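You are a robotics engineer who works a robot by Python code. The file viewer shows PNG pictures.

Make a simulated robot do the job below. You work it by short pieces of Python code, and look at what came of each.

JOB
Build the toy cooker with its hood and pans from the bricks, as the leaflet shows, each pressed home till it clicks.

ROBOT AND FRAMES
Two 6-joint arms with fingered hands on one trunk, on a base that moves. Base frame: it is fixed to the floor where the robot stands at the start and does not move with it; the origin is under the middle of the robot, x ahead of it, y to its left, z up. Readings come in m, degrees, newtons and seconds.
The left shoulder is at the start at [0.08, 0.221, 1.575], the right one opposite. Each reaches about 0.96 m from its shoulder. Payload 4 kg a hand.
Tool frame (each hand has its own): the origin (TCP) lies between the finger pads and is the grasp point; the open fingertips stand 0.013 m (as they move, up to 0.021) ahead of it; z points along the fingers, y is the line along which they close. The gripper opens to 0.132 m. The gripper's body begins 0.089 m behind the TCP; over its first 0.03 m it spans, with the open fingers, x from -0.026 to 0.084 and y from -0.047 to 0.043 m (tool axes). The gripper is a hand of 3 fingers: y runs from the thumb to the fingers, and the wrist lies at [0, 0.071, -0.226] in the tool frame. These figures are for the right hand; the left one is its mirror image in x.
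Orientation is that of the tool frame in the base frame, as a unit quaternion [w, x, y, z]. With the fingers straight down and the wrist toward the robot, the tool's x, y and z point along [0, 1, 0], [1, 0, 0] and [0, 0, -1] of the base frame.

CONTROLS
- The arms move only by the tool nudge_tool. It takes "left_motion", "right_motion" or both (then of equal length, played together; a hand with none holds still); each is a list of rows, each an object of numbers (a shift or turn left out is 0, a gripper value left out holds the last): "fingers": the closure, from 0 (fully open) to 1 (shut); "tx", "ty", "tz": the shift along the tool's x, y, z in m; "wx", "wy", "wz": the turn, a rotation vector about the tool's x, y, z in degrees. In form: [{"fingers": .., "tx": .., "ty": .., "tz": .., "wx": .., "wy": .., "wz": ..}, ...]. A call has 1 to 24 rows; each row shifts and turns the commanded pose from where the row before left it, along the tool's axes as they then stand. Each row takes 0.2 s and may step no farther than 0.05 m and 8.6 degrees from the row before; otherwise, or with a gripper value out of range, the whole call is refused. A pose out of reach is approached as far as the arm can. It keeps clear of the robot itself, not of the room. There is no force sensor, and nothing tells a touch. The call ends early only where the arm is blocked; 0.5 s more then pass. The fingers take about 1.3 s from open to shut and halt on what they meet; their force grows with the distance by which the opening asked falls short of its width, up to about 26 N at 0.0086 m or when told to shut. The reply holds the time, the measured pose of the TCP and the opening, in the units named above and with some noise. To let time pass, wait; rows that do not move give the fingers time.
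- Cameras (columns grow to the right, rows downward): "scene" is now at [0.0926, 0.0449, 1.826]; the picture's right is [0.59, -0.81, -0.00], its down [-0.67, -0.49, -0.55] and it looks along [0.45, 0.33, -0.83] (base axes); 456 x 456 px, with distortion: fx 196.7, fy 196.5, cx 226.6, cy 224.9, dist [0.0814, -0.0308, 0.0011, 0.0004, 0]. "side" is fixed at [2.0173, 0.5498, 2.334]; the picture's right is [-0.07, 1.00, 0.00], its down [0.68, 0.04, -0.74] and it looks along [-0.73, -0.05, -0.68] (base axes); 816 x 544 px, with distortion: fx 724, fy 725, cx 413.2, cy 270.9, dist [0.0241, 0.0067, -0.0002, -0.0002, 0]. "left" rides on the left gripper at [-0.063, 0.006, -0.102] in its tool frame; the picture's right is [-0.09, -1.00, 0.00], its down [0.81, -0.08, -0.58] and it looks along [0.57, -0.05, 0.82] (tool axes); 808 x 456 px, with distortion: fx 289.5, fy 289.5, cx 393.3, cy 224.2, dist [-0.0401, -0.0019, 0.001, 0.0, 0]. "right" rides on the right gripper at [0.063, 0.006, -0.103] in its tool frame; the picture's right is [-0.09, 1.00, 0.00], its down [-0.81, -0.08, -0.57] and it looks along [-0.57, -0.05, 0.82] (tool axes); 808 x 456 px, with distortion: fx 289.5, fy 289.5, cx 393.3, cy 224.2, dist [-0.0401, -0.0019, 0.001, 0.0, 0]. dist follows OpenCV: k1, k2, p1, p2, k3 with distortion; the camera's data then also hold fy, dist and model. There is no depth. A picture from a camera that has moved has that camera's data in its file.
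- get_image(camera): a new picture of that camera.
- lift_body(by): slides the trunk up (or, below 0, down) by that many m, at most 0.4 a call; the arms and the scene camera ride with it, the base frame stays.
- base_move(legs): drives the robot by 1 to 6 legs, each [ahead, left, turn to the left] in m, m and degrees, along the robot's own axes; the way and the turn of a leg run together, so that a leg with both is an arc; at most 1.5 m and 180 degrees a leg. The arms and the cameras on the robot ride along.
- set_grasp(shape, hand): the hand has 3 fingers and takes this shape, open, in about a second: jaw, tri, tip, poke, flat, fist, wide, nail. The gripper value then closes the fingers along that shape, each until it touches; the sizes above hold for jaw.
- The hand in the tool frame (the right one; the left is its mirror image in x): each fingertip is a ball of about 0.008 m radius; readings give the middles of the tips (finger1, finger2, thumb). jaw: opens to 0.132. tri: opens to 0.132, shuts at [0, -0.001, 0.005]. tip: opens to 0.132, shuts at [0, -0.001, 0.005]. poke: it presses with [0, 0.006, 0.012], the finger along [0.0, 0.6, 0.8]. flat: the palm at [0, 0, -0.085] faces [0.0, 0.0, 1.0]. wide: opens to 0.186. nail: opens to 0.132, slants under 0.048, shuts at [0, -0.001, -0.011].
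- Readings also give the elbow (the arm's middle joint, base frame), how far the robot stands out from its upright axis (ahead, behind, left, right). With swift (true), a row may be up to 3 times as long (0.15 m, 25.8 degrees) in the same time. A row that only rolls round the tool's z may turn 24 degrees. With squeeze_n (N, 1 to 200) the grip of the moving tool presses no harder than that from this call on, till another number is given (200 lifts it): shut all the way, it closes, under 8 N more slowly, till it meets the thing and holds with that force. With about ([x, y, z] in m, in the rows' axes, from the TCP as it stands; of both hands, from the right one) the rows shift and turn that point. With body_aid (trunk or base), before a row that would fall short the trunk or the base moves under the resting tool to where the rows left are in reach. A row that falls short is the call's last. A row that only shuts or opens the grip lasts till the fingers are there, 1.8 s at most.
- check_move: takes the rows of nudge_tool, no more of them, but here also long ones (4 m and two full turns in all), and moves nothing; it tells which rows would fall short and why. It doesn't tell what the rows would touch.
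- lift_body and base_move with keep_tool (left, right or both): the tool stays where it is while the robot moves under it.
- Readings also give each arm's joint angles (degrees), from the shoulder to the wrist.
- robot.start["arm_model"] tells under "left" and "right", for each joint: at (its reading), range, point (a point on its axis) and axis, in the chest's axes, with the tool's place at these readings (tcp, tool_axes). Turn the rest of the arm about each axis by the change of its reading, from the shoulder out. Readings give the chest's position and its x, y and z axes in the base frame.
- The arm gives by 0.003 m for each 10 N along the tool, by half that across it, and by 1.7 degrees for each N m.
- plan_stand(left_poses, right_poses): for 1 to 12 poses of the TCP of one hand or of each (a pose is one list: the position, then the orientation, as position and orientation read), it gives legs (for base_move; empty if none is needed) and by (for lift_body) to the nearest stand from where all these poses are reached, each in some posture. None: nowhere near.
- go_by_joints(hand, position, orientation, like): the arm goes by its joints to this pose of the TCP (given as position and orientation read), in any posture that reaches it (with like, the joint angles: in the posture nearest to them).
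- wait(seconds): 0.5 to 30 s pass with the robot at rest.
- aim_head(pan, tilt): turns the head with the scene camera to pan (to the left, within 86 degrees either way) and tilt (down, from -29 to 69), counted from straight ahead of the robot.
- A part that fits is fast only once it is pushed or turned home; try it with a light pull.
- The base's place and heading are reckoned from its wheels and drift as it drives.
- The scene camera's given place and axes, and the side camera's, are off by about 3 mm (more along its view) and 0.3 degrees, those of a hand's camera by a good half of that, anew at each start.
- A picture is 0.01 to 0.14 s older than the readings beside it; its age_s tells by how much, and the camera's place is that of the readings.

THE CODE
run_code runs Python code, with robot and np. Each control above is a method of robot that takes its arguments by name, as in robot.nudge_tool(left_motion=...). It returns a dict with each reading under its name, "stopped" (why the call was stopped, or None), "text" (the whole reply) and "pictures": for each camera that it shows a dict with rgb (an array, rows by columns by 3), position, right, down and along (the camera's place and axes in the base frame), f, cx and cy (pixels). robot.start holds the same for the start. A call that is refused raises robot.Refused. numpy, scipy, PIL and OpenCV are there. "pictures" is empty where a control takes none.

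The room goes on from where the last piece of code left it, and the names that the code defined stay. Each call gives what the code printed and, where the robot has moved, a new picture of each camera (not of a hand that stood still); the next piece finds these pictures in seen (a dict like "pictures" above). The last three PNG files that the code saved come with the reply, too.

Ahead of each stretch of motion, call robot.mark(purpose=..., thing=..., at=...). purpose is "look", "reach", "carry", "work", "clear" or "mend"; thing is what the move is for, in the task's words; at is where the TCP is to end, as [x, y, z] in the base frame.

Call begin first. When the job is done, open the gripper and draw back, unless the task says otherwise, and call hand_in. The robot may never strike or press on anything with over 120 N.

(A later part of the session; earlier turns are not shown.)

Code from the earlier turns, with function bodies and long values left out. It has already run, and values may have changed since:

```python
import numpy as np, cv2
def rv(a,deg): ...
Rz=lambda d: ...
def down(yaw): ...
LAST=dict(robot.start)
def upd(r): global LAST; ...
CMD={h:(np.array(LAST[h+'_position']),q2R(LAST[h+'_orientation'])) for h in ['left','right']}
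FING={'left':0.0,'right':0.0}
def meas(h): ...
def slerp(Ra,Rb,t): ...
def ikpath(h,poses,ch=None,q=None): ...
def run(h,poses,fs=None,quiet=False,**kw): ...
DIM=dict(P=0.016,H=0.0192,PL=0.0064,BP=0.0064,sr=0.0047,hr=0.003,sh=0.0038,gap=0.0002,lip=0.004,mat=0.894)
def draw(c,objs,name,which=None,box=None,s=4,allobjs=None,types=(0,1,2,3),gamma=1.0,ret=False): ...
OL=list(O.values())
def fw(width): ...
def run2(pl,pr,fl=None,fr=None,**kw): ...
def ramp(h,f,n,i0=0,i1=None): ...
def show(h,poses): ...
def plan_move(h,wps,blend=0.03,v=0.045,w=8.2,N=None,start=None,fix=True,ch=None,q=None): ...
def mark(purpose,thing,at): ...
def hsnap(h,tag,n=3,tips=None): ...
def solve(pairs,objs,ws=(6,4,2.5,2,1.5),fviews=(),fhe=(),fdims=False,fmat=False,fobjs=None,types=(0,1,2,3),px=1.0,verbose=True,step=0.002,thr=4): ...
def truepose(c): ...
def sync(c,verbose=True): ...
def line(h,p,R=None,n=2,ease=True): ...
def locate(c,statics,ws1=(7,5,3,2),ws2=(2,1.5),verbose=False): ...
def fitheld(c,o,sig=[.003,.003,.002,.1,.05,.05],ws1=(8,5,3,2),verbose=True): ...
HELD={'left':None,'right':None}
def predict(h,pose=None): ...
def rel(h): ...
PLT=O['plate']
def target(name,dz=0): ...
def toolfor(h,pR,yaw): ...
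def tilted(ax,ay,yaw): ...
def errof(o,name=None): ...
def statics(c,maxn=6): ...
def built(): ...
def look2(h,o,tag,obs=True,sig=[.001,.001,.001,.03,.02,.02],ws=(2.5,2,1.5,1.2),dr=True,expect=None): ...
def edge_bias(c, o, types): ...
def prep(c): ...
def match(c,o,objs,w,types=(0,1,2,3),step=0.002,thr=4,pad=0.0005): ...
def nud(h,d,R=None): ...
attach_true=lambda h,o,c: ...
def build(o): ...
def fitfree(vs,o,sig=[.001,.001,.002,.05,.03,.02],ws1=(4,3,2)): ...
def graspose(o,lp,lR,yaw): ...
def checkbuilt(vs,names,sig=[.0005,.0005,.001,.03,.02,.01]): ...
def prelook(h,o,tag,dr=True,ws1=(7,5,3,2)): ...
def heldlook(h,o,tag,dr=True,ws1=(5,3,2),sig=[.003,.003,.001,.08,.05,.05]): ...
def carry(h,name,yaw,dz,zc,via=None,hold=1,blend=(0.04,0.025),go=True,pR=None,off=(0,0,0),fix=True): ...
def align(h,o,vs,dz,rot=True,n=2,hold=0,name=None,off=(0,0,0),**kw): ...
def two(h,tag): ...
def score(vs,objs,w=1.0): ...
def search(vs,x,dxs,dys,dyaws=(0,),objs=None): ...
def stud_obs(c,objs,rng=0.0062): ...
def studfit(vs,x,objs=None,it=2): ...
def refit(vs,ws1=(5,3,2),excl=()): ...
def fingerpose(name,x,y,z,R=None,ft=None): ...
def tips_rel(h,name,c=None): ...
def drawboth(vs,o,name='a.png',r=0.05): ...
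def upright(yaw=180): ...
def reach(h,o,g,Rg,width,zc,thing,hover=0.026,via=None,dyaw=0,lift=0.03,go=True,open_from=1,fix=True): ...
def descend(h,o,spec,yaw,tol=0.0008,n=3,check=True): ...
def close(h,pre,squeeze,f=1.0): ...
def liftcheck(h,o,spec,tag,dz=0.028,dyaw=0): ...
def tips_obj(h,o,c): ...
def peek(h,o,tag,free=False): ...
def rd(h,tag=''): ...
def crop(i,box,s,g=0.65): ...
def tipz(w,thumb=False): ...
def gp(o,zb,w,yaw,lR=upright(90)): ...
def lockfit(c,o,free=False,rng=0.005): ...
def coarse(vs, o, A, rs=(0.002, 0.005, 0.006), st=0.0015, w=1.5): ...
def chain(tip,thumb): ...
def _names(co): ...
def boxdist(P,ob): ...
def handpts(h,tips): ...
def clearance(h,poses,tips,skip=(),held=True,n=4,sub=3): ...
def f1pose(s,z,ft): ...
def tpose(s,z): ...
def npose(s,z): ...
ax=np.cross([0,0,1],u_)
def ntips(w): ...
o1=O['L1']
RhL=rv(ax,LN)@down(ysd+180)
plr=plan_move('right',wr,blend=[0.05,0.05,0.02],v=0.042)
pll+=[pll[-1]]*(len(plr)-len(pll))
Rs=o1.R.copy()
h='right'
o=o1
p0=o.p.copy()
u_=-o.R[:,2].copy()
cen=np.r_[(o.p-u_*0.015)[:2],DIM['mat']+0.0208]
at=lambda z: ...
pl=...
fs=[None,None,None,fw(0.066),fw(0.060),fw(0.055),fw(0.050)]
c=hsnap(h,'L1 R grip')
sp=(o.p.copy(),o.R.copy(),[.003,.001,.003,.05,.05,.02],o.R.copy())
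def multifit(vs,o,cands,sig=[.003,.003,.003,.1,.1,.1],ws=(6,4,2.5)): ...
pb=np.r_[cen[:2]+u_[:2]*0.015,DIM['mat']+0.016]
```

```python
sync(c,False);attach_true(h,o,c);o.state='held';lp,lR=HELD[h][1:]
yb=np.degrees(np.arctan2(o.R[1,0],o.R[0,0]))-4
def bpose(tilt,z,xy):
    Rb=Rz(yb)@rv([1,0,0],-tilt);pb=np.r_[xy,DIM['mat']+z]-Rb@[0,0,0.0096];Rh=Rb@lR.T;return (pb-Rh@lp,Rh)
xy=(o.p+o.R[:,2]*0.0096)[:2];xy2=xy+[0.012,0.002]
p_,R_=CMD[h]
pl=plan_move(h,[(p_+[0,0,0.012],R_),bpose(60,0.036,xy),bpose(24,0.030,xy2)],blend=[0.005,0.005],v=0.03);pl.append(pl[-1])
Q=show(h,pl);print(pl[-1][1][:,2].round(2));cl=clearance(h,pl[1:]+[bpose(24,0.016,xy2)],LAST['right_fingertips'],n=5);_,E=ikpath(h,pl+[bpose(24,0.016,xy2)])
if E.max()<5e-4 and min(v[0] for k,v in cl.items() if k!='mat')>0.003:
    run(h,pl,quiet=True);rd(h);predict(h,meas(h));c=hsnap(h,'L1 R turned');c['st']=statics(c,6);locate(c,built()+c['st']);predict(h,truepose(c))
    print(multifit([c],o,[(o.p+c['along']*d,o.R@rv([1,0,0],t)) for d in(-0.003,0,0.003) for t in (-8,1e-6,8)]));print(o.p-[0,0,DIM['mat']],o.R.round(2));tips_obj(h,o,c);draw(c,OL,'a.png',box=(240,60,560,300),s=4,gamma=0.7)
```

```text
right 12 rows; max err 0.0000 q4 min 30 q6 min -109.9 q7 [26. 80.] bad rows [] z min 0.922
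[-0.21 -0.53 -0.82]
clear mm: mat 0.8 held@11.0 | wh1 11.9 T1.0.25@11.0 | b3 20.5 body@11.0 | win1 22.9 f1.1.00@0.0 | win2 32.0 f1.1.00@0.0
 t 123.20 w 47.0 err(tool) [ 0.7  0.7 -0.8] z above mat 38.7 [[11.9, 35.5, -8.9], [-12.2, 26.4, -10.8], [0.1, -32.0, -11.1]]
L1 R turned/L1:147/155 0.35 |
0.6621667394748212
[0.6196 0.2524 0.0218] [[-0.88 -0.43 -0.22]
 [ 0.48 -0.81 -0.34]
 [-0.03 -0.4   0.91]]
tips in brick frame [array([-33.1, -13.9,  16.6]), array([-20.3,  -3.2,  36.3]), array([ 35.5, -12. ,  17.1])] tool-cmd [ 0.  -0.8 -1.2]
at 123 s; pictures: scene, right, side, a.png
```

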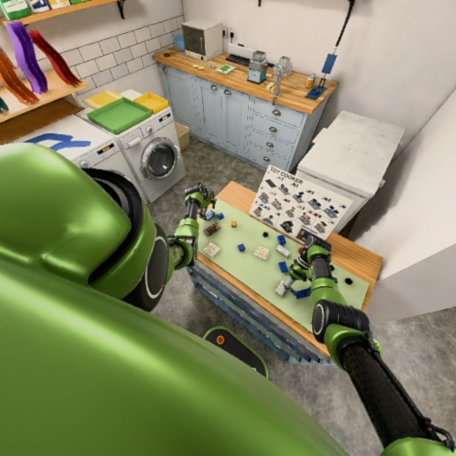

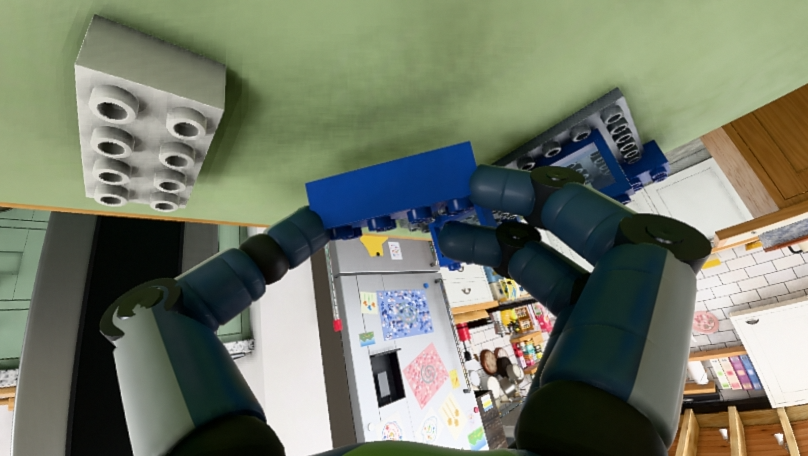

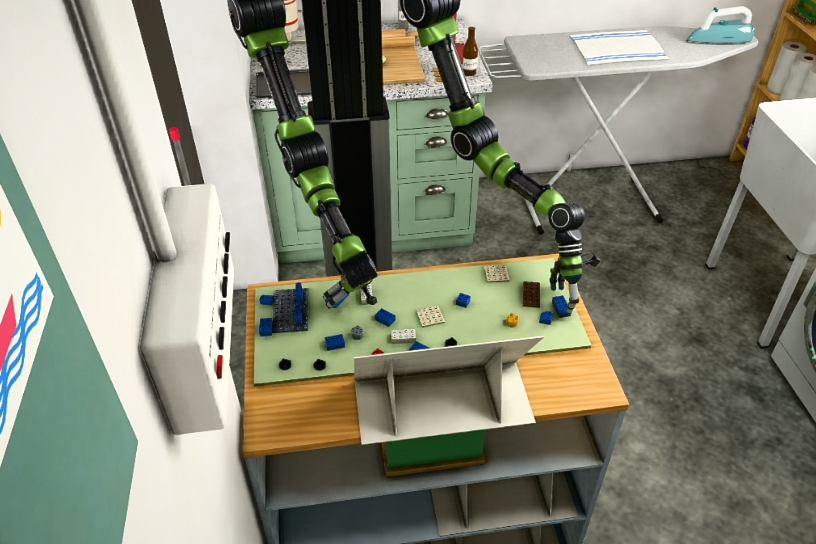

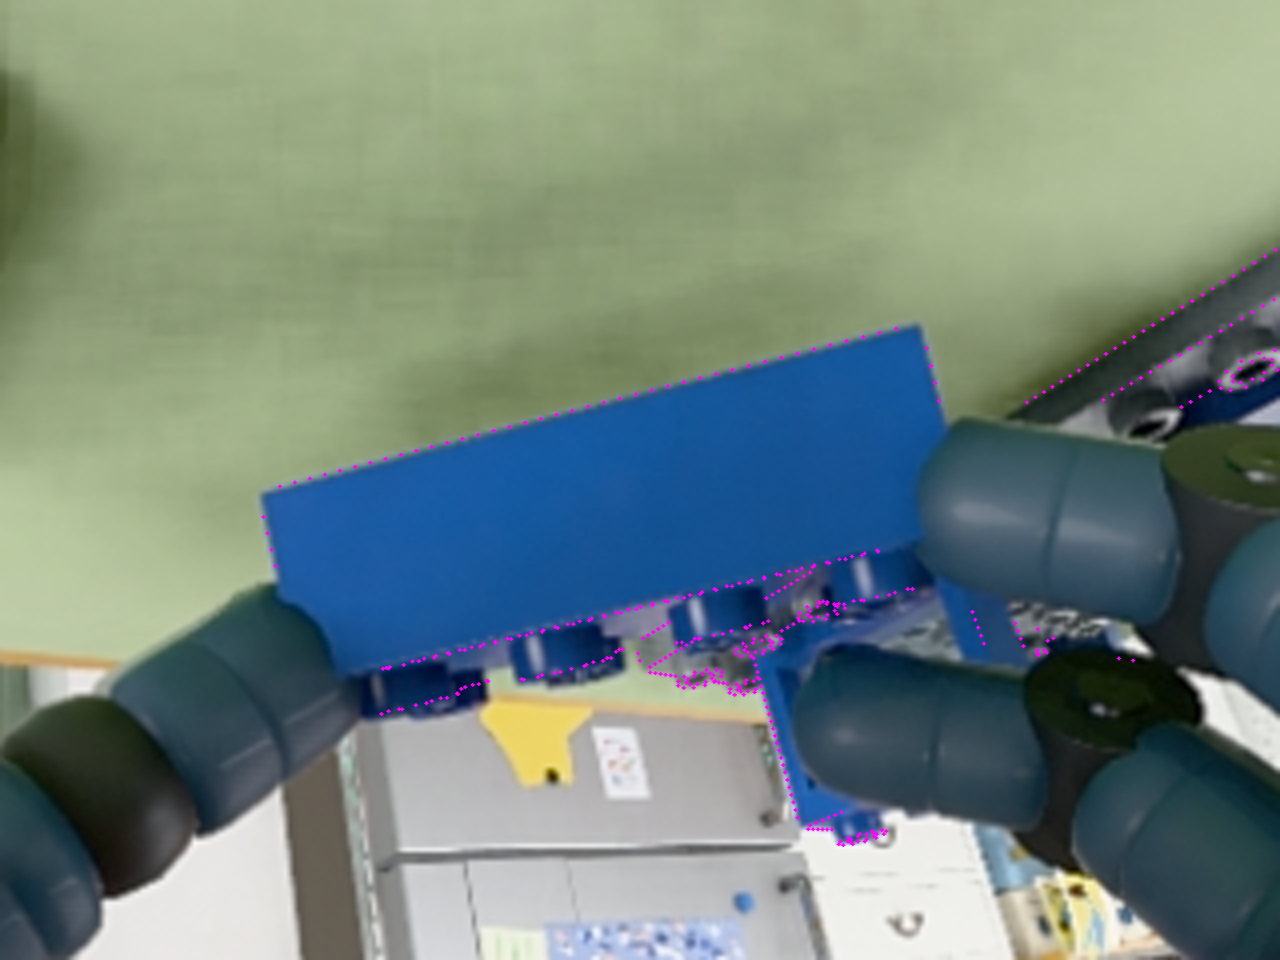

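```python
sync(c,False);p_,R_=CMD[h];pd=p_-[0,0,0.0155]
pl=[(p_-[0,0,0.009],R_),(pd,R_),(pd,R_)];fs=[None]*3
for w in (0.056,0.063,0.070): pl.append((pd-R_[:,2]*(tipz(w)+0.009),R_));fs.append(fw(w))
yb=np.degrees(np.arctan2(o.R[1,0],o.R[0,0]));pc=np.r_[o.p[:2],DIM['mat']]
hov=(pc+[0,0,0.040],down(yb+180))
p2=plan_move(h,[(pl[-1][0]+[0,0,0.012],R_),hov],blend=[0.005],v=0.03,start=pl[-1]);pl+=p2+[p2[-1]];fs+=[None]*(len(p2)+1)
show(h,pl);HELD[h]=None;clearance(h,pl,ntips(0.07))
run(h,pl,fs);o.state='mat';o.p=pc;o.R=Rz(yb)
c=prelook(h,o,'L1 upright')
```

```text
right 13 rows; max err 0.0000 q4 min 18 q6 min -111.2 q7 [79. 56.] bad rows [] z min 0.913
clear mm: mat 3.4 T0.0.00@1.0 | wh1 8.7 T1.0.50@1.0 | b3 17.9 body@1.0 | grey 32.0 body@1.0
right t=126.1 pos [0.6209 0.2541 0.9314] err mm [1.3 1.7 0.1] rot err [-0.22  0.14  0.12] grip 0.0704 q [-10.8, 13.5, 0.0, 72.8, 32.3, -110.7, 56.3] chest z 1.5758 stopped None
L1 upright/L1:310/317 0.22 |
L1 [0.6214 0.2511 0.8913] yaw 150.70 moved mm [ 1.8 -1.3 -0. ] deg -0.6 dl [-0.1  1.  -0.8 -0.3  0.6 -1.9]
true-cmd mm [0.81 0.16 0.01] deg [-0.24  0.25  0.25] | true-meas [-0.51 -1.57 -0.12]
at 126 s; pictures: scene, right, side, a.png
```

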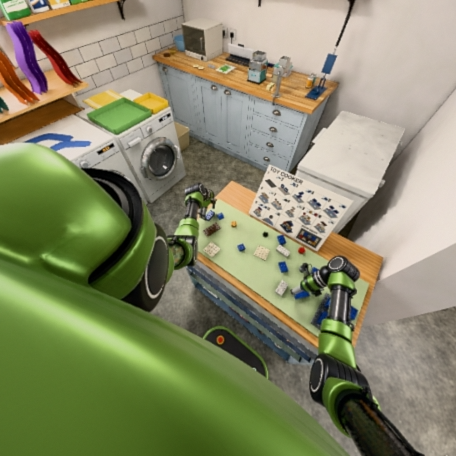

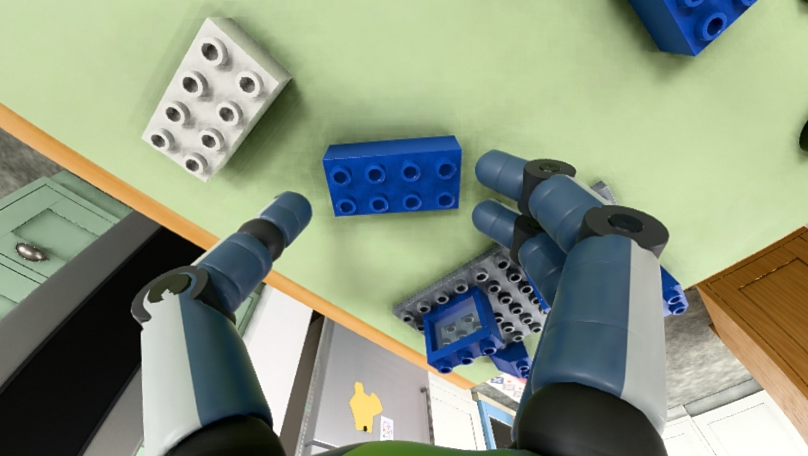

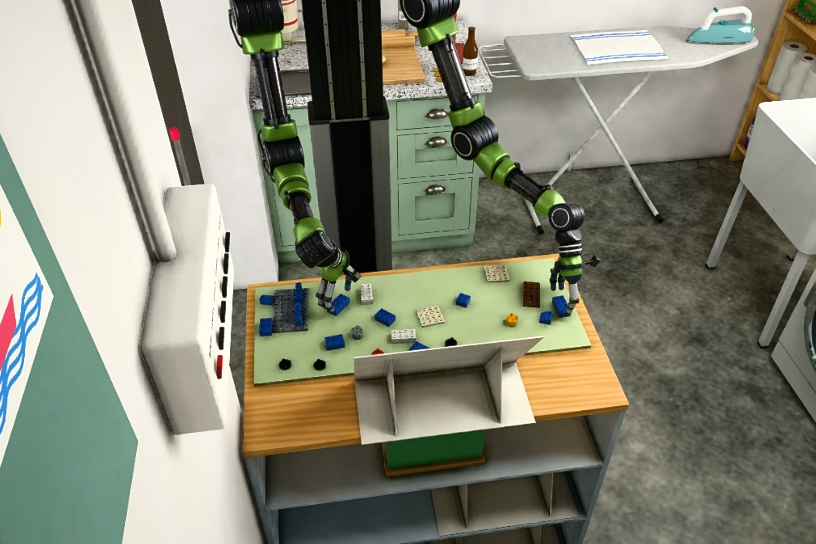

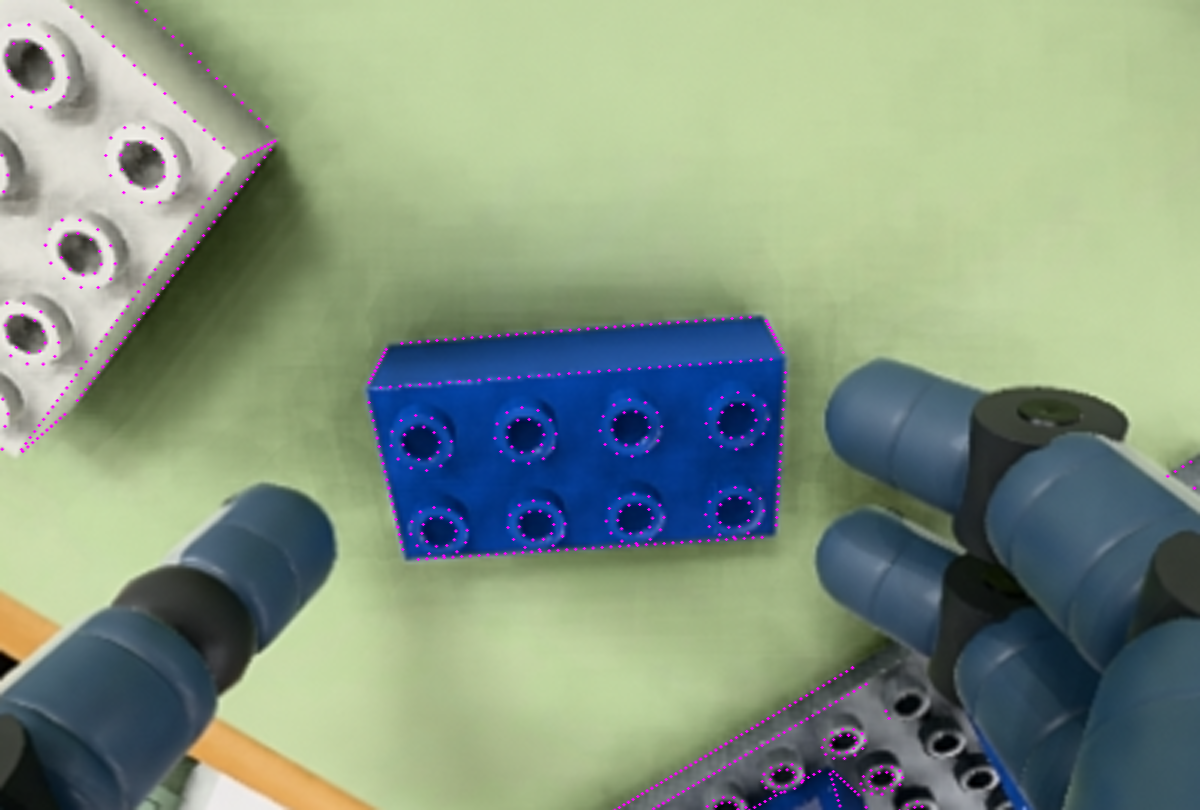

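```python
def nailgrasp(h,o,yaw,zb,w0,w1,thing,lR=upright(90),off=(0,0),ztip=None,n=2,steps=None):
    # descend with the opening w0, close to w1 while following the curl of the tips; zb = height of the tips' middles over the part's foot
    zt=tipz(w1+0.004) if ztip is None else ztip
    G_=lambda z:(lambda g,R:(g+R@np.array([off[0],off[1],0]),R))(*graspose(o,np.array([0,0,z]),lR,yaw))
    ws_=steps or list(np.linspace(w0,w1,max(2,int(np.floor((w0-w1)/0.0045))+1))[1:])
    pl=line(h,*G_(zb+tipz(w0)),n);fs=[None]*n
    for i,w in enumerate(ws_):
        t=(i+1)/len(ws_);pl.append(G_(zb+max(tipz(w),tipz(w0)+(zt-tipz(w0))*t)));fs.append(fw(w))
    cl=clearance(h,pl[:n],ntips(w0),skip=(o,),n=3);clearance(h,pl[-1:],[[t[0],t[1],zt] for t in ntips(w1+0.003)],skip=(o,),n=3)
    _,E=ikpath(h,pl);assert E.max()<5e-4,E
    mark('reach',thing,pl[-1][0]);run(h,pl,fs,quiet=True);rd(h,'closed')
def liftlook(h,o,dz,tag,to=None,dxy=(0,0),rs=(0.0015,0.003,0.003)):
    p_,R_=CMD[h];pm,Rm=meas(h);HELD[h]=(o,Rm.T@(o.p-pm),Rm.T@o.R);o.state='held'
    if to is not None: mark('carry',*to)
    run(h,[(p_+np.r_[np.array(dxy)*t*t,dz*t],R_) for t in (0.2,0.6,1.0)],quiet=True);rd(h,'lifted')
    return inhand(h,o,tag,rs)
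def inhand(h,o,tag,rs=(0.0015,0.003,0.003)):
    predict(h,meas(h));c=hsnap(h,tag);c['st']=statics(c,7)
    if len(c['st'])>=2: locate(c,c['st'])
    predict(h,truepose(c));s_=coarse([c],o,truepose(c)[1],rs)
    fitheld(c,o,[.002,.002,.003,.06,.06,.04],(3,2));sync(c,False);attach_true(h,o,c);rel(h);print('score %.2f'%score([c],[o]),'above mat %.1f'%((o.p[2]-DIM['mat'])*1000));tips_obj(h,o,c)
    draw(c,OL,'a.png',box=(240,60,560,300),s=4,gamma=0.7);return c
nailgrasp(h,o,330,0.016,0.070,0.050,'long blue 2x4 brick',ztip=-0.007)
c=liftlook(h,o,0.03,'L1 R lifted',('long blue 2x4 brick',target('L1',0.012)[0]))
```

```text
clear mm: mat 7.4 T0.0.00@1.0 | wh1 24.6 T0.0.75@1.0 | plate 39.1 f0.0.75@1.0
clear mm: mat 6.8 T0.0.00@0.0 | wh1 22.6 T1.0.25@0.0 | plate 35.1 f0.1.00@0.0
closed t 127.90 w 46.0 err(tool) [ 0.7  0.8 -5.9] z above mat 14.9 [[12.0, 32.6, -5.9], [-12.6, 32.2, -7.2], [0.2, -29.9, -9.6]]
lifted t 129.90 w 49.7 err(tool) [2.8 1.2 0.1] z above mat 38.9 [[11.9, 32.8, -9.7], [-12.4, 31.6, -10.4], [0.4, -34.5, -10.3]]
L1 R lifted/L1:96/260 0.66 |
L1 in tool mm [-2.04 -4.28 15.42] z-axis tilt [-0.36  0.17] yaw -89.96
score 0.18 above mat 22.7
tips in brick frame [array([-37. , -14.1,  25.1]), array([-35.8,  10.2,  26. ]), array([30.3, -2.6, 25.6])] tool-cmd [0. 0. 0.]
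at 130 s; pictures: scene, right, side, a.png
```

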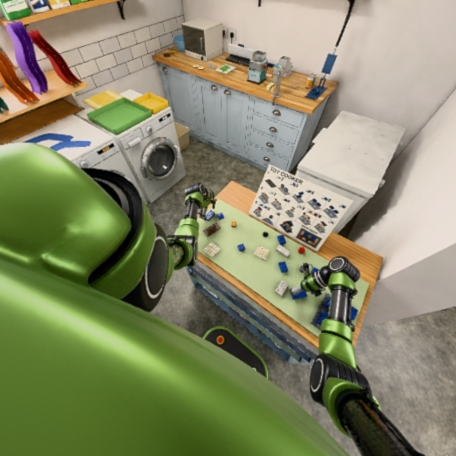

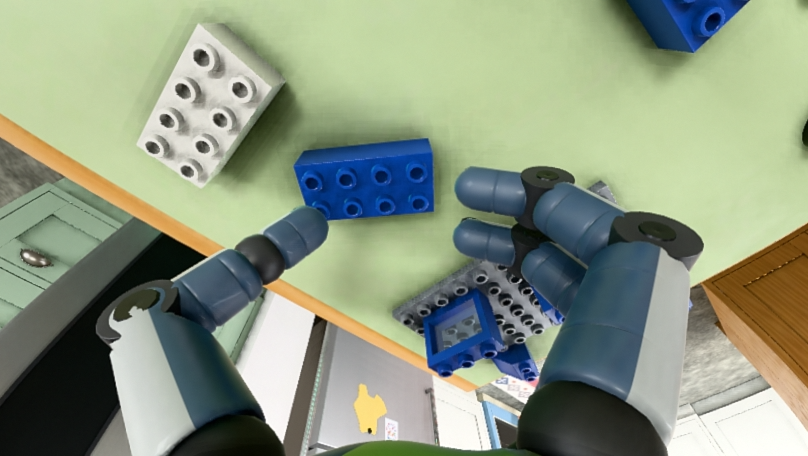

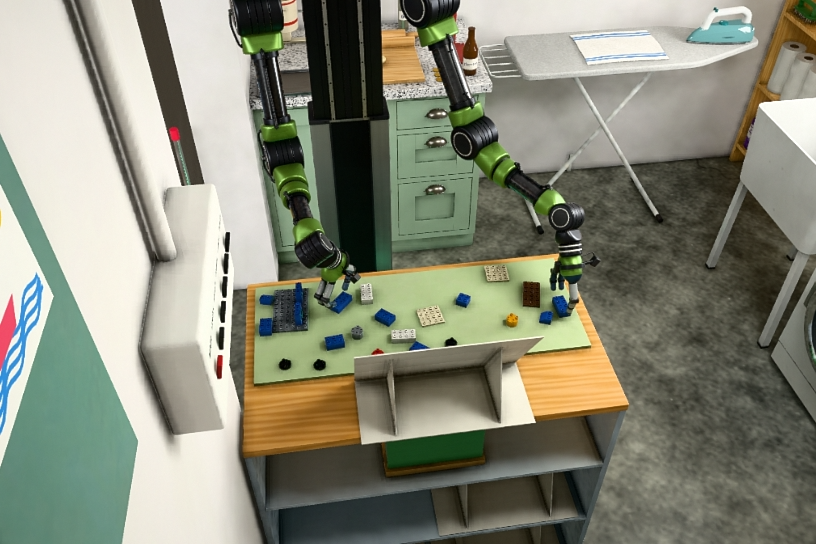

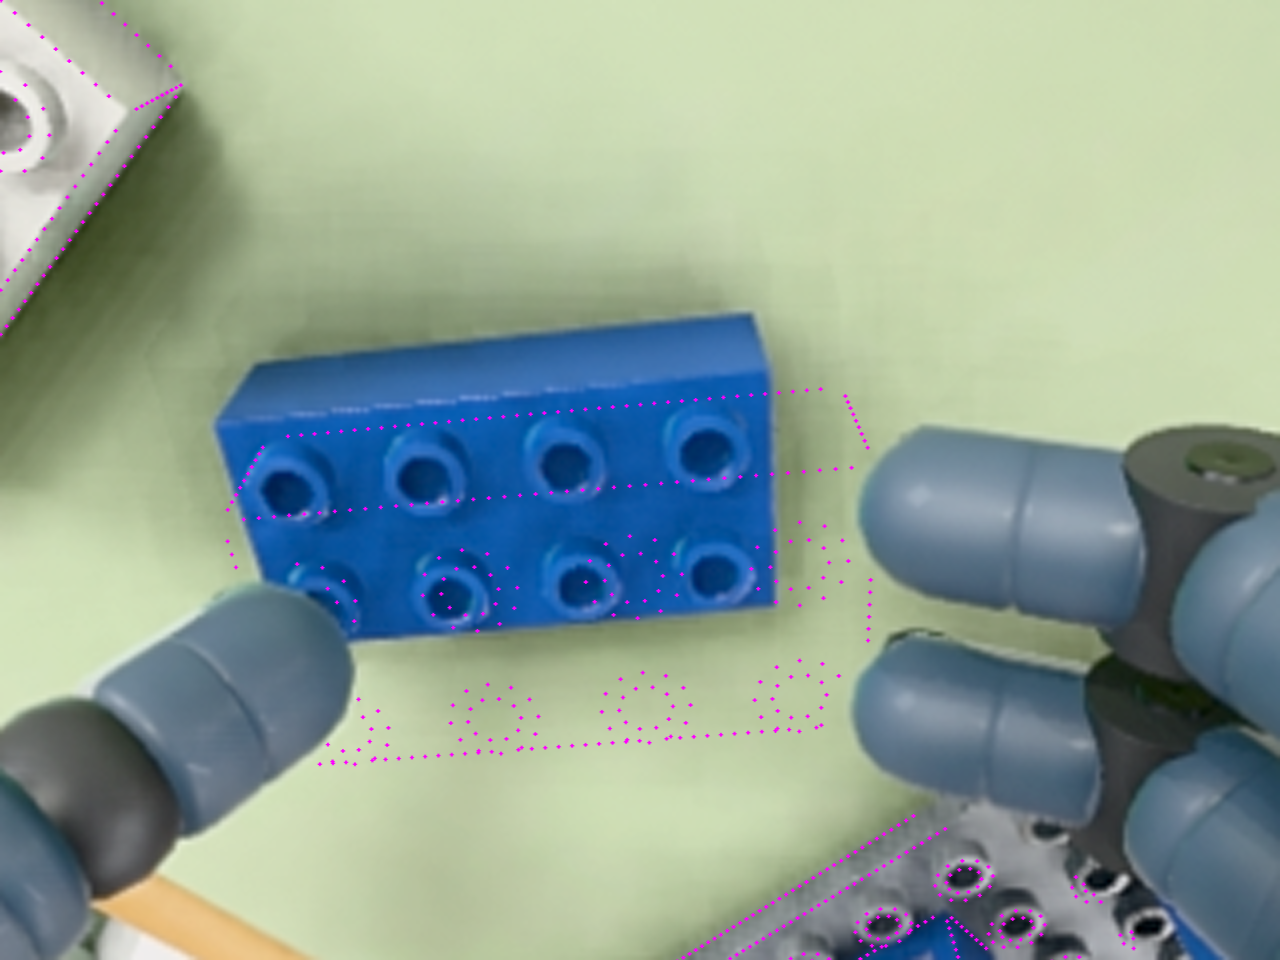

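```python
HELD[h]=None;o.state='mat';o.p=np.array([0.613,0.256,DIM['mat']]);o.R=Rz(150.7);search([c],o,[-4,0,4],[-2,0,2],(0,))
c=prelook(h,o,'L1 again',dr=False)
def nailgrasp(h,o,yaw,zb,w0,w1,thing,lR=upright(90),off=(0,0),ztip=None,n=3,purpose='reach',pre=None,wm=None):
    zt=tipz(w1+0.004) if ztip is None else ztip
    G_=lambda z:(lambda g,R:(g+R@np.array([off[0],off[1],0]),R))(*graspose(o,np.array([0,0,z]),lR,yaw))
    pl=line(h,*G_(zb+tipz(w0)),n);fs=[fw(w0)]*n
    z0=tipz(w0);ws_=wm or [w0-(w0-w1)*t for t in (0.35,0.68,1)]
    zs=[max(tipz(w),z0+(zt-z0)*t) for w,t in zip(ws_,(0.35,0.7,1))]
    pl+=[G_(zb+z0),G_(zb+zs[0]),G_(zb+zs[1]),G_(zb+zs[2]),G_(zb+zs[2])];fs+=[None,None]+[fw(w) for w in ws_]
    clearance(h,pl[:n],ntips(w0),skip=(o,),n=3);clearance(h,pl[-1:],[[t[0],t[1],zt] for t in ntips(w1+0.003)],skip=(o,),n=3)
    _,E=ikpath(h,pl);assert E.max()<5e-4,E
    mark(purpose,thing,pl[-1][0]);run(h,pl,fs,quiet=True);rd(h,'closed')
g,Rg=gp(o,0.040,0.069,330);mark('mend','long blue 2x4 brick',g)
run(h,[(g,Rg)],[fw(0.069)],quiet=True)
nailgrasp(h,o,330,0.0130,0.069,0.050,'long blue 2x4 brick',ztip=-0.006,purpose='mend')
c=peek(h,o,'L1 R closed')
```

```text
search L1 0.83 [0.6118 0.2566 0.8913] 151.1
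L1 again/L1:287/292 0.19 |
L1 [0.6119 0.2567 0.8913] yaw 151.08 moved mm [ 0.1  0.1 -0. ] deg 0.0 dl [-0.2  0.3  1.  -0.5  0.8 -2.1]
true-cmd mm [ 0.01 -0.01  0.01] deg [ 0.    0.01 -0.  ] | true-meas [-1.51 -0.97 -0.8 ]
clear mm: mat 4.3 T0.0.00@2.0 | wh1 16.4 T0.0.75@2.0 | plate 43.4 f0.0.75@2.0
clear mm: mat 3.8 T0.0.00@0.0 | wh1 15.7 T1.0.25@0.0 | plate 41.3 f0.1.00@0.0
closed t 133.30 w 60.0 err(tool) [ 0.5  1.6 -2.5] z above mat 9.5 [[12.3, 36.3, -2.2], [-12.0, 35.9, -2.6], [-0.4, -33.1, -3.6]]
L1 R closed/L1:172/250 0.42 |
obj [0.6123 0.2559 0.8913] 151.7 above mat mm -0.0 up [-0. -0.  1.]
tips in brick frame [array([-37. , -12.5,  11.5]), array([-36.3,  11.8,  11.7]), array([32.6, -0.7, 12.2])] tool-cmd [ 1.2 -0.5  1.9]
at 133 s; pictures: scene, right, side, a.png
```

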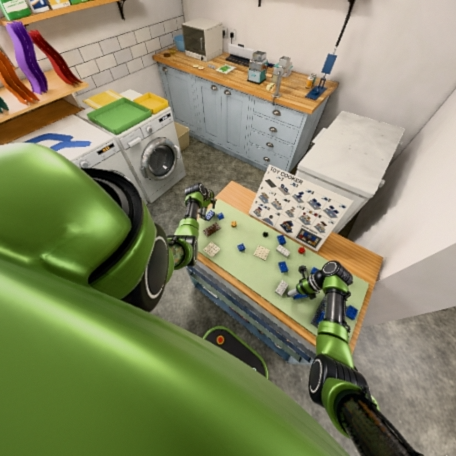

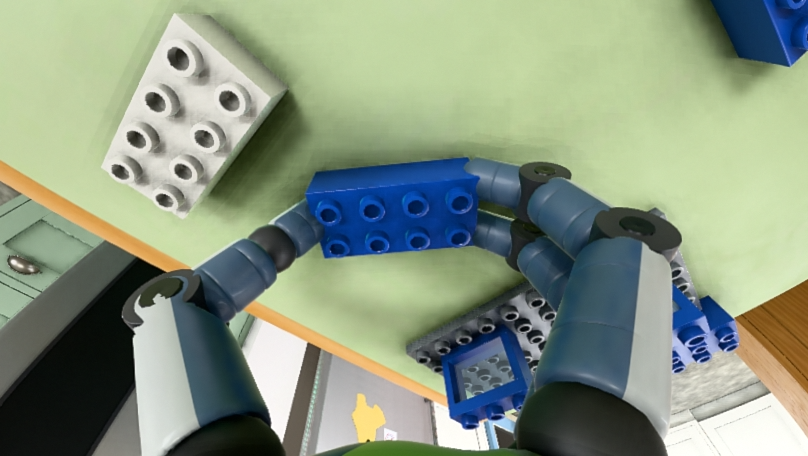

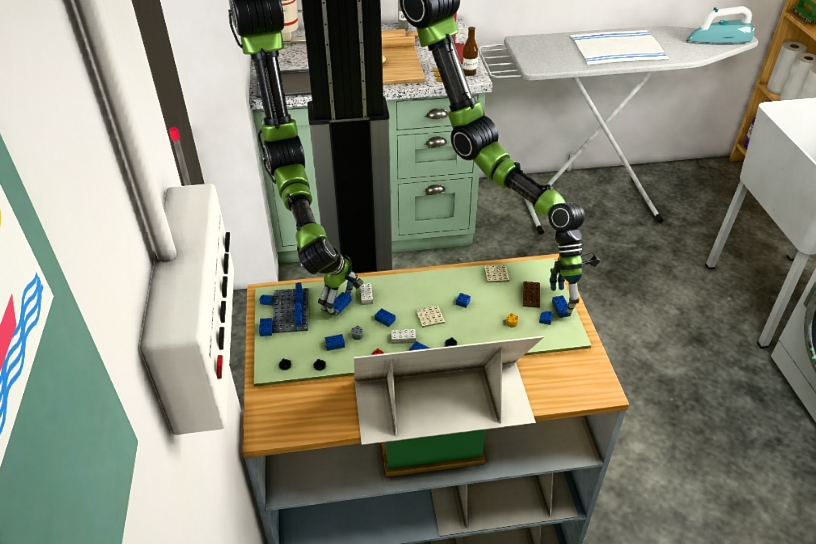

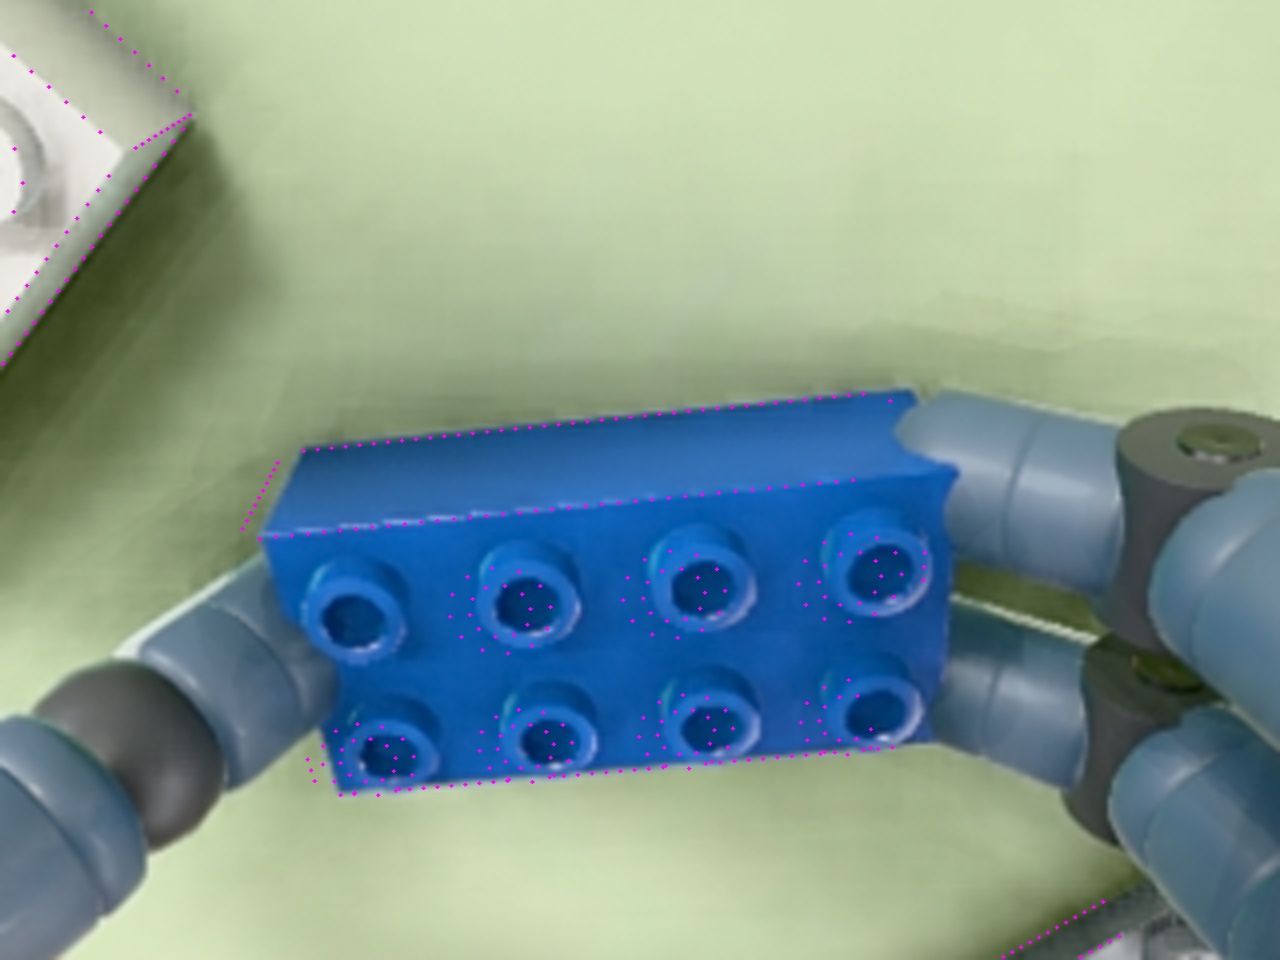

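```python
o.p=o.p-o.R[:,0]*0.0022;solve([(c,[o])],OL,ws=(2,1.5,1.2),fobjs={o:None});tips_obj(h,o,c)
c=liftlook(h,o,0.026,'L1 R lifted',('long blue 2x4 brick',target('L1',0.006)[0]),rs=(0.0015,0.003,0.0045))
```

```text
L1 R closed/L1:233/242 0.35 |
tips in brick frame [array([-34.6, -12.5,  11.5]), array([-34. ,  11.8,  11.7]), array([34.9, -0.6, 12.2])] tool-cmd [ 1.2 -0.5  1.9]
lifted t 134.40 w 58.2 err(tool) [ 0.1  1.  -2.4] z above mat 35.4 [[12.3, 34.2, -2.9], [-11.7, 35.9, -3.5], [0.6, -32.5, -6.2]]
L1 R lifted/L1:235/237 0.21 |
L1 in tool mm [-0.28  1.4   7.73] z-axis tilt [-0.01  1.98] yaw -90.19
score 0.78 above mat 25.7
tips in brick frame [array([-32.5, -12.5,  11.8]), array([-34.1,  11.5,  12.4]), array([34.4, -1. , 12.7])] tool-cmd [0. 0. 0.]
at 134 s; pictures: scene, right, side, a.png
```

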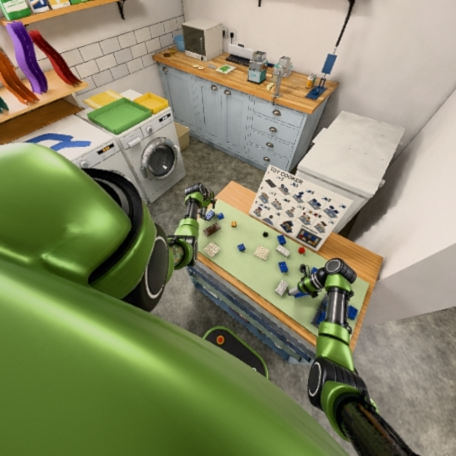

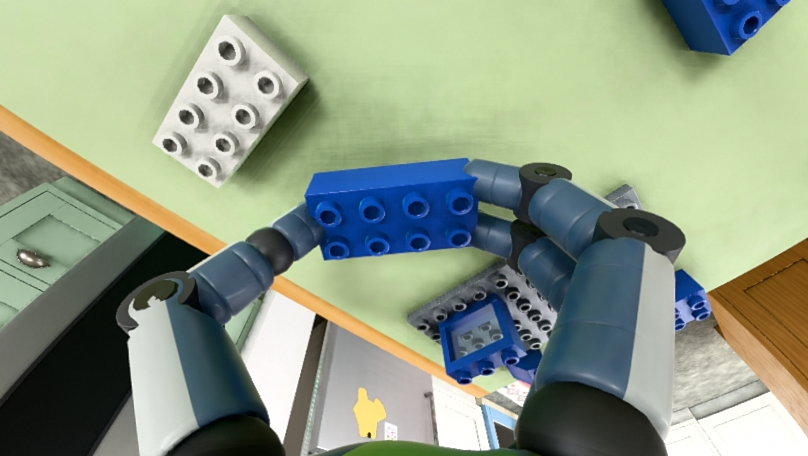

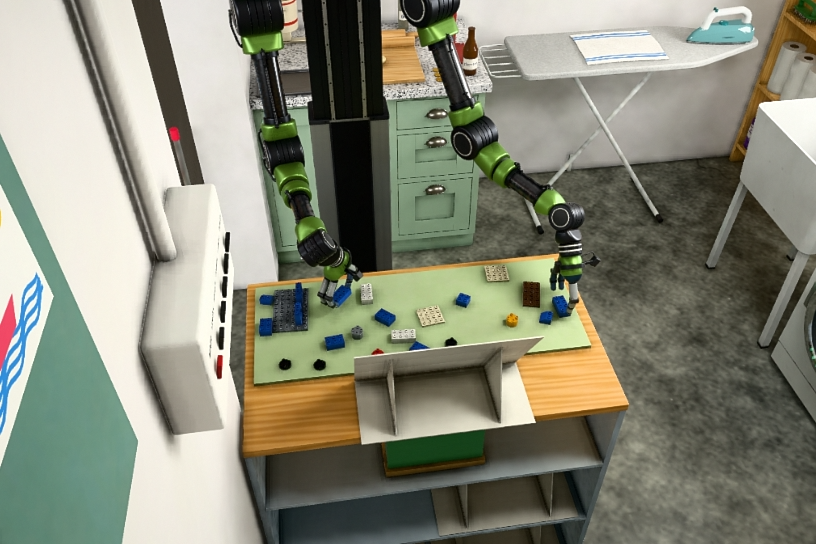

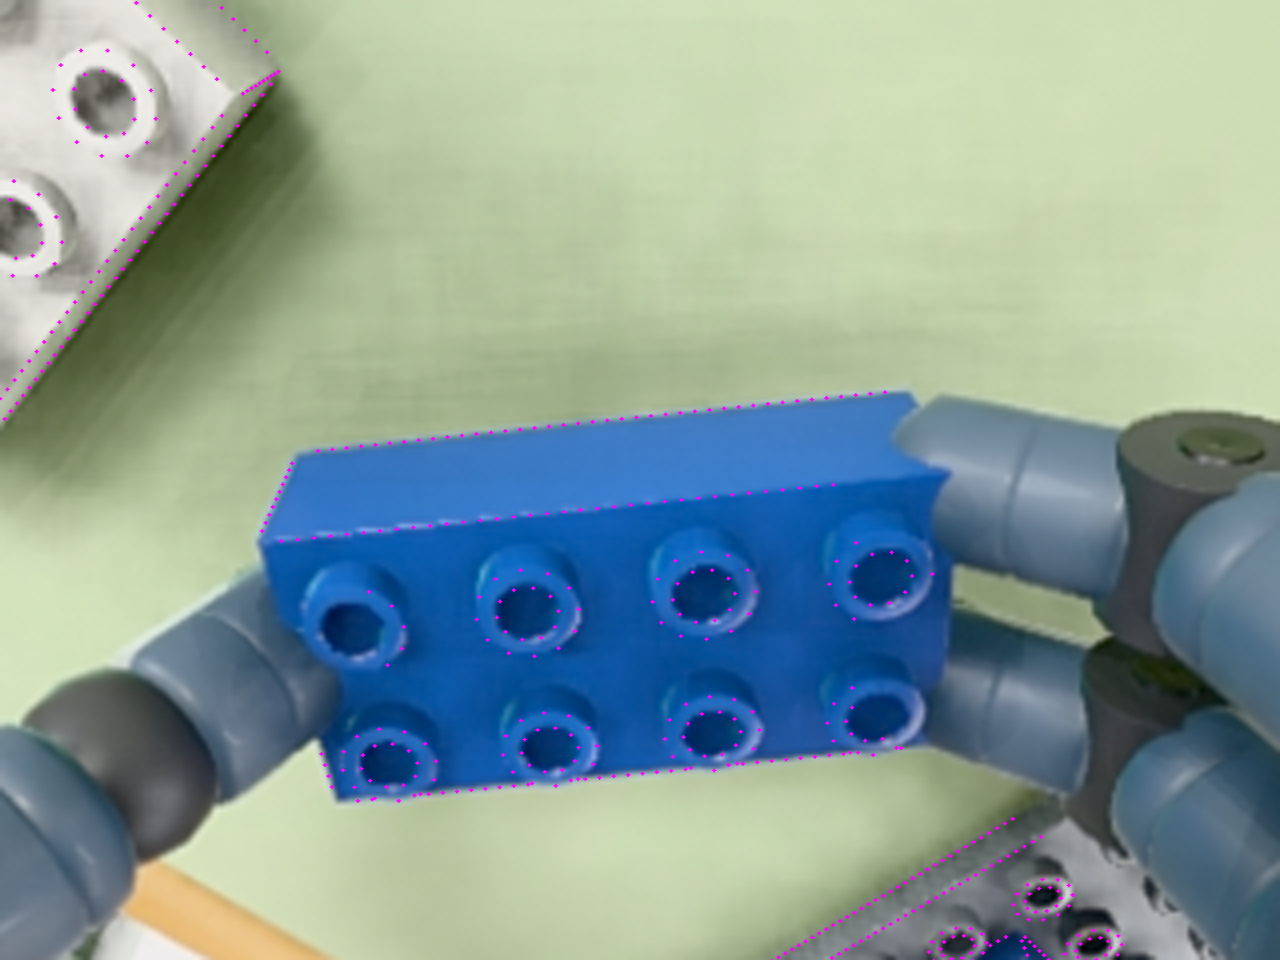

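```python
def slotpose(h,name,yaw,x=0,y=0,dz=0,psi=0,about=(0,0,0),tilt=(0,0)):
    # tool pose that puts the held part at an offset (mm, plate axes) from its slot, turned by psi about the point `about` (mm from the slot's centre)
    p,R=target(name);Rw=PLT.R@Rz(psi+1e-9)@rv([1,0,0],tilt[0]+1e-9)@rv([0,1,0],tilt[1]+1e-9)@PLT.R.T;a=p+PLT.R@np.array(about)/1000
    return toolfor(h,(a+Rw@(p-a)+PLT.R@np.array([x,y,dz])/1000,Rw@R),yaw)
def go(h,w,blend=0.03,v=0.042,hold=1,minc=0.004,fs=None,skip=(),tips=None,ignore=(),**kw):
    pl=plan_move(h,w,blend=blend,v=v);pl+=[pl[-1]]*hold;show(h,pl);_,E=ikpath(h,pl)
    cl=clearance(h,pl,tips or LAST[h+'_fingertips'],skip=skip)
    if E.max()<5e-4 and min(v[0] for k,v in cl.items() if k not in ignore)>minc:
        run(h,pl,fs(len(pl)) if fs else None,**kw);return True
    print('NOT RUN');return False
p_,R_=CMD[h];P1=slotpose(h,'L1',279,0,-27,36);P0=slotpose(h,'L1',279,0,-10,58)
ok=go(h,[(np.r_[p_[:2]+[0.003,-0.02],P0[0][2]],slerp(R_,P1[1],0.2)),P0,P1],blend=[0.03,0.012])
if ok: vs=look2(h,o,'L1 behind',obs=False)
```

```text
right 9 rows; max err 0.0000 q4 min 78 q6 min -109.8 q7 [61. 83.] bad rows [] z min 0.941
clear mm: win2 4.7 held@6.3 | win1 4.7 held@6.3 | slopeR 21.4 held@7.0 | b1 31.6 held@7.0
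right t=136.5 pos [0.6483 0.0946 0.9424] err mm [ 1.2 -1.5  1.1] rot err [-0.1   0.13 -0.18] grip 0.0574 q [13.1, 3.3, 0.0, 87.7, 37.7, -96.9, 83.1] chest z 1.5757 stopped None
L1 behind/L1:239/242 0.23 | L1 behind/plate:648/668 0.38 |
ERR (array([ -0.03, -29.  ,  36.68]), array([ 0.03,  0.93, -0.27])) sd [0.21 0.17 0.26] | plate [0.6431 0.1212 0.8913] 8.86 | tool-cmd (plate axes) [ 0.01 -2.33  0.12] in tool [-0.12  0.98  7.15]
at 137 s; pictures: scene, right, side, a.png
```

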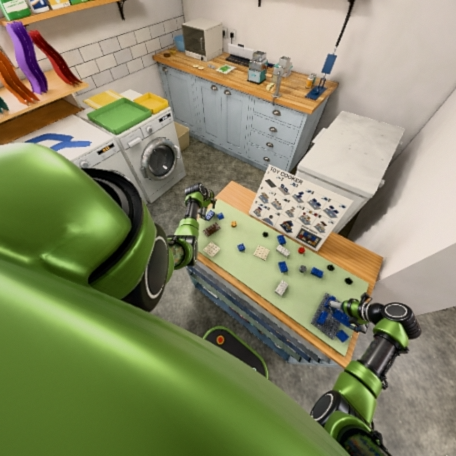

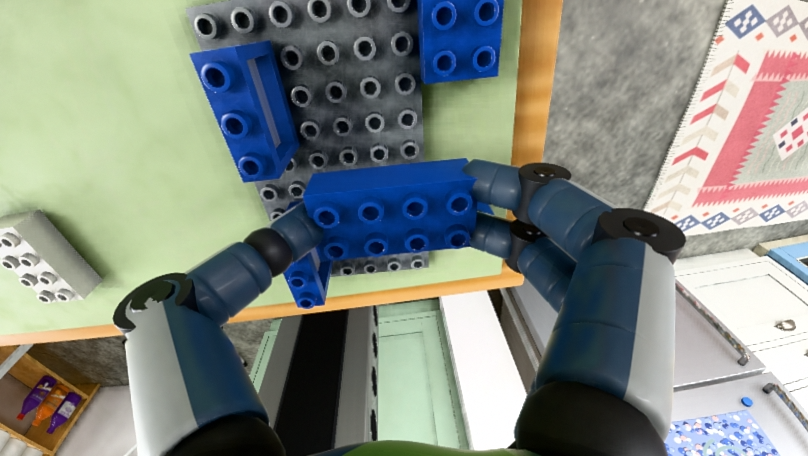

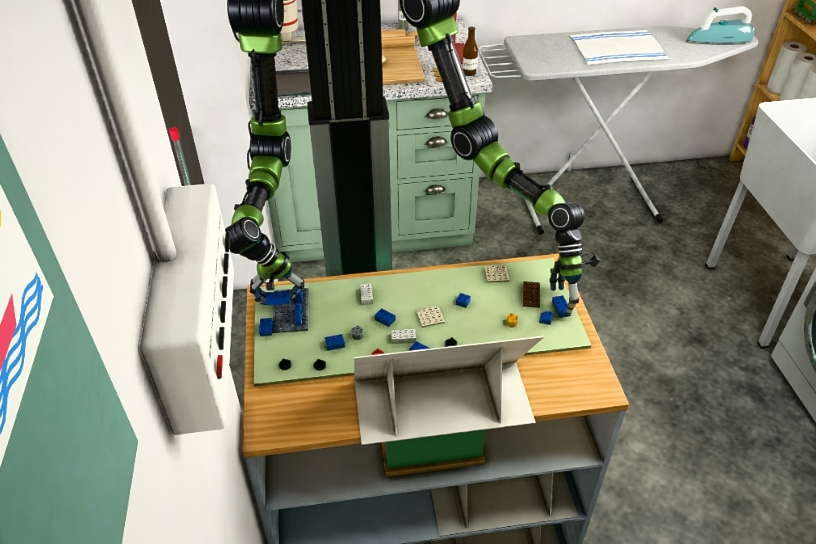

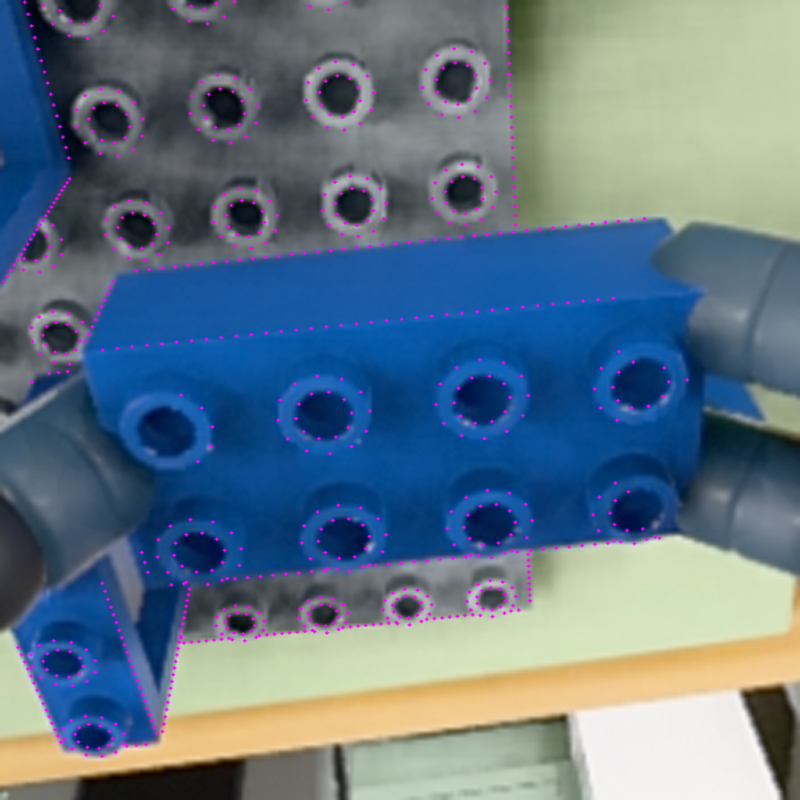

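```python
SIG=dict(sig=[.0004,.0004,.0004,.003,.015,.005],ws=(2,1.5,1.5,1.2))
c=vs[0];sync(c,False);FC=(0,32,0)
PA=slotpose(h,'L1',279,-1.2,-20.5,7.5,4,FC)
pl=line(h,*PA,3);pl.append(pl[-1]);cl=clearance(h,pl,LAST['right_fingertips'],n=5)
if min(v[0] for v in cl.values())>0.002:
    run(h,pl);vs=look2(h,o,'L1 A',obs=False,**SIG)
def corners(o,name=None):
    p,R=target(name or o.name);C=np.array([[sx*(o.nx*8-0.12),sy*(o.ny*8-0.12),z] for z in (0,o.h()*1000) for sx in(1,-1) for sy in(1,-1)])/1000
    W=(C@o.R.T+o.p-p)@PLT.R*1000;W=W[np.lexsort((W[:,0]>0,W[:,1]>W[:,1].mean(),W[:,2]>W[:,2].mean()))];print('corners',W.round(2).tolist());return W
corners(o);
```

```text
clear mm: win1 1.5 T1.0.25@2.0 | plate 3.3 held@2.0 | win2 3.8 held@2.0 | slopeR 9.3 f0.0.00@2.0 | mat 13.9 held@2.0
corners [[-16.06, -60.8, 36.92], [15.7, -60.95, 36.41], [-15.75, 2.96, 36.96], [16.0, 2.81, 36.44], [-15.75, -60.81, 56.12], [16.01, -60.97, 55.61], [-15.44, 2.95, 56.15], [16.31, 2.79, 55.64]]
at 137 s; pictures: none, as the robot has not moved
```

```python
PA=slotpose(h,'L1',279,1.2,-20.5,7.5,-4,FC)
pl=line(h,*PA,3);pl.append(pl[-1]);cl=clearance(h,pl,LAST['right_fingertips'],n=5)
if min(v[0] for v in cl.values())>0.002:
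    run(h,pl);vs=look2(h,o,'L1 A',obs=False,**SIG);corners(o)
```

```text
clear mm: win2 1.7 T1.0.25@2.0 | slopeR 2.8 f0.0.00@2.0 | plate 3.3 held@2.0 | win1 3.8 held@2.0 | mat 13.9 held@2.0
at 137 s; pictures: none, as the robot has not moved
```

```python
PA=slotpose(h,'L1',279,0.9,-20.5,7.5,-3.6,FC)
pl=line(h,*PA,3);pl.append(pl[-1]);cl=clearance(h,pl,LAST['right_fingertips'],n=5)
if min(v[0] for v in cl.values())>0.0018:
    run(h,pl);vs=look2(h,o,'L1 A',obs=False,**SIG);corners(o)
```

```text
clear mm: win2 2.1 T1.0.25@2.0 | slopeR 2.9 f0.0.00@2.0 | plate 3.3 held@2.0 | win1 3.8 held@2.0 | mat 13.9 held@2.0
right t=137.9 pos [0.6453 0.1039 0.9136] err mm [0.  1.3 0.8] rot err [-0.08 -0.04 -0.03] grip 0.0574 q [11.9, 2.8, 0.0, 83.6, 37.9, -90.0, 83.6] chest z 1.5757 stopped None
L1 A/L1:238/242 0.30 | L1 A/plate:647/666 0.34 |
ERR (array([ -0.51, -19.46,   7.86]), array([-0.06, -0.08, -3.67])) sd [0.16 0.15 0.21] | plate [0.6432 0.1212 0.8913] 8.92 | tool-cmd (plate axes) [0.59 0.53 0.11] in tool [-0.16  1.02  7.47]
corners [[-18.4, -50.26, 7.87], [13.29, -52.29, 7.91], [-14.32, 13.37, 7.8], [17.37, 11.34, 7.85], [-18.43, -50.24, 27.07], [13.27, -52.27, 27.11], [-14.35, 13.39, 27.0], [17.35, 11.36, 27.05]]
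at 138 s; pictures: scene, right, side, a.png
```

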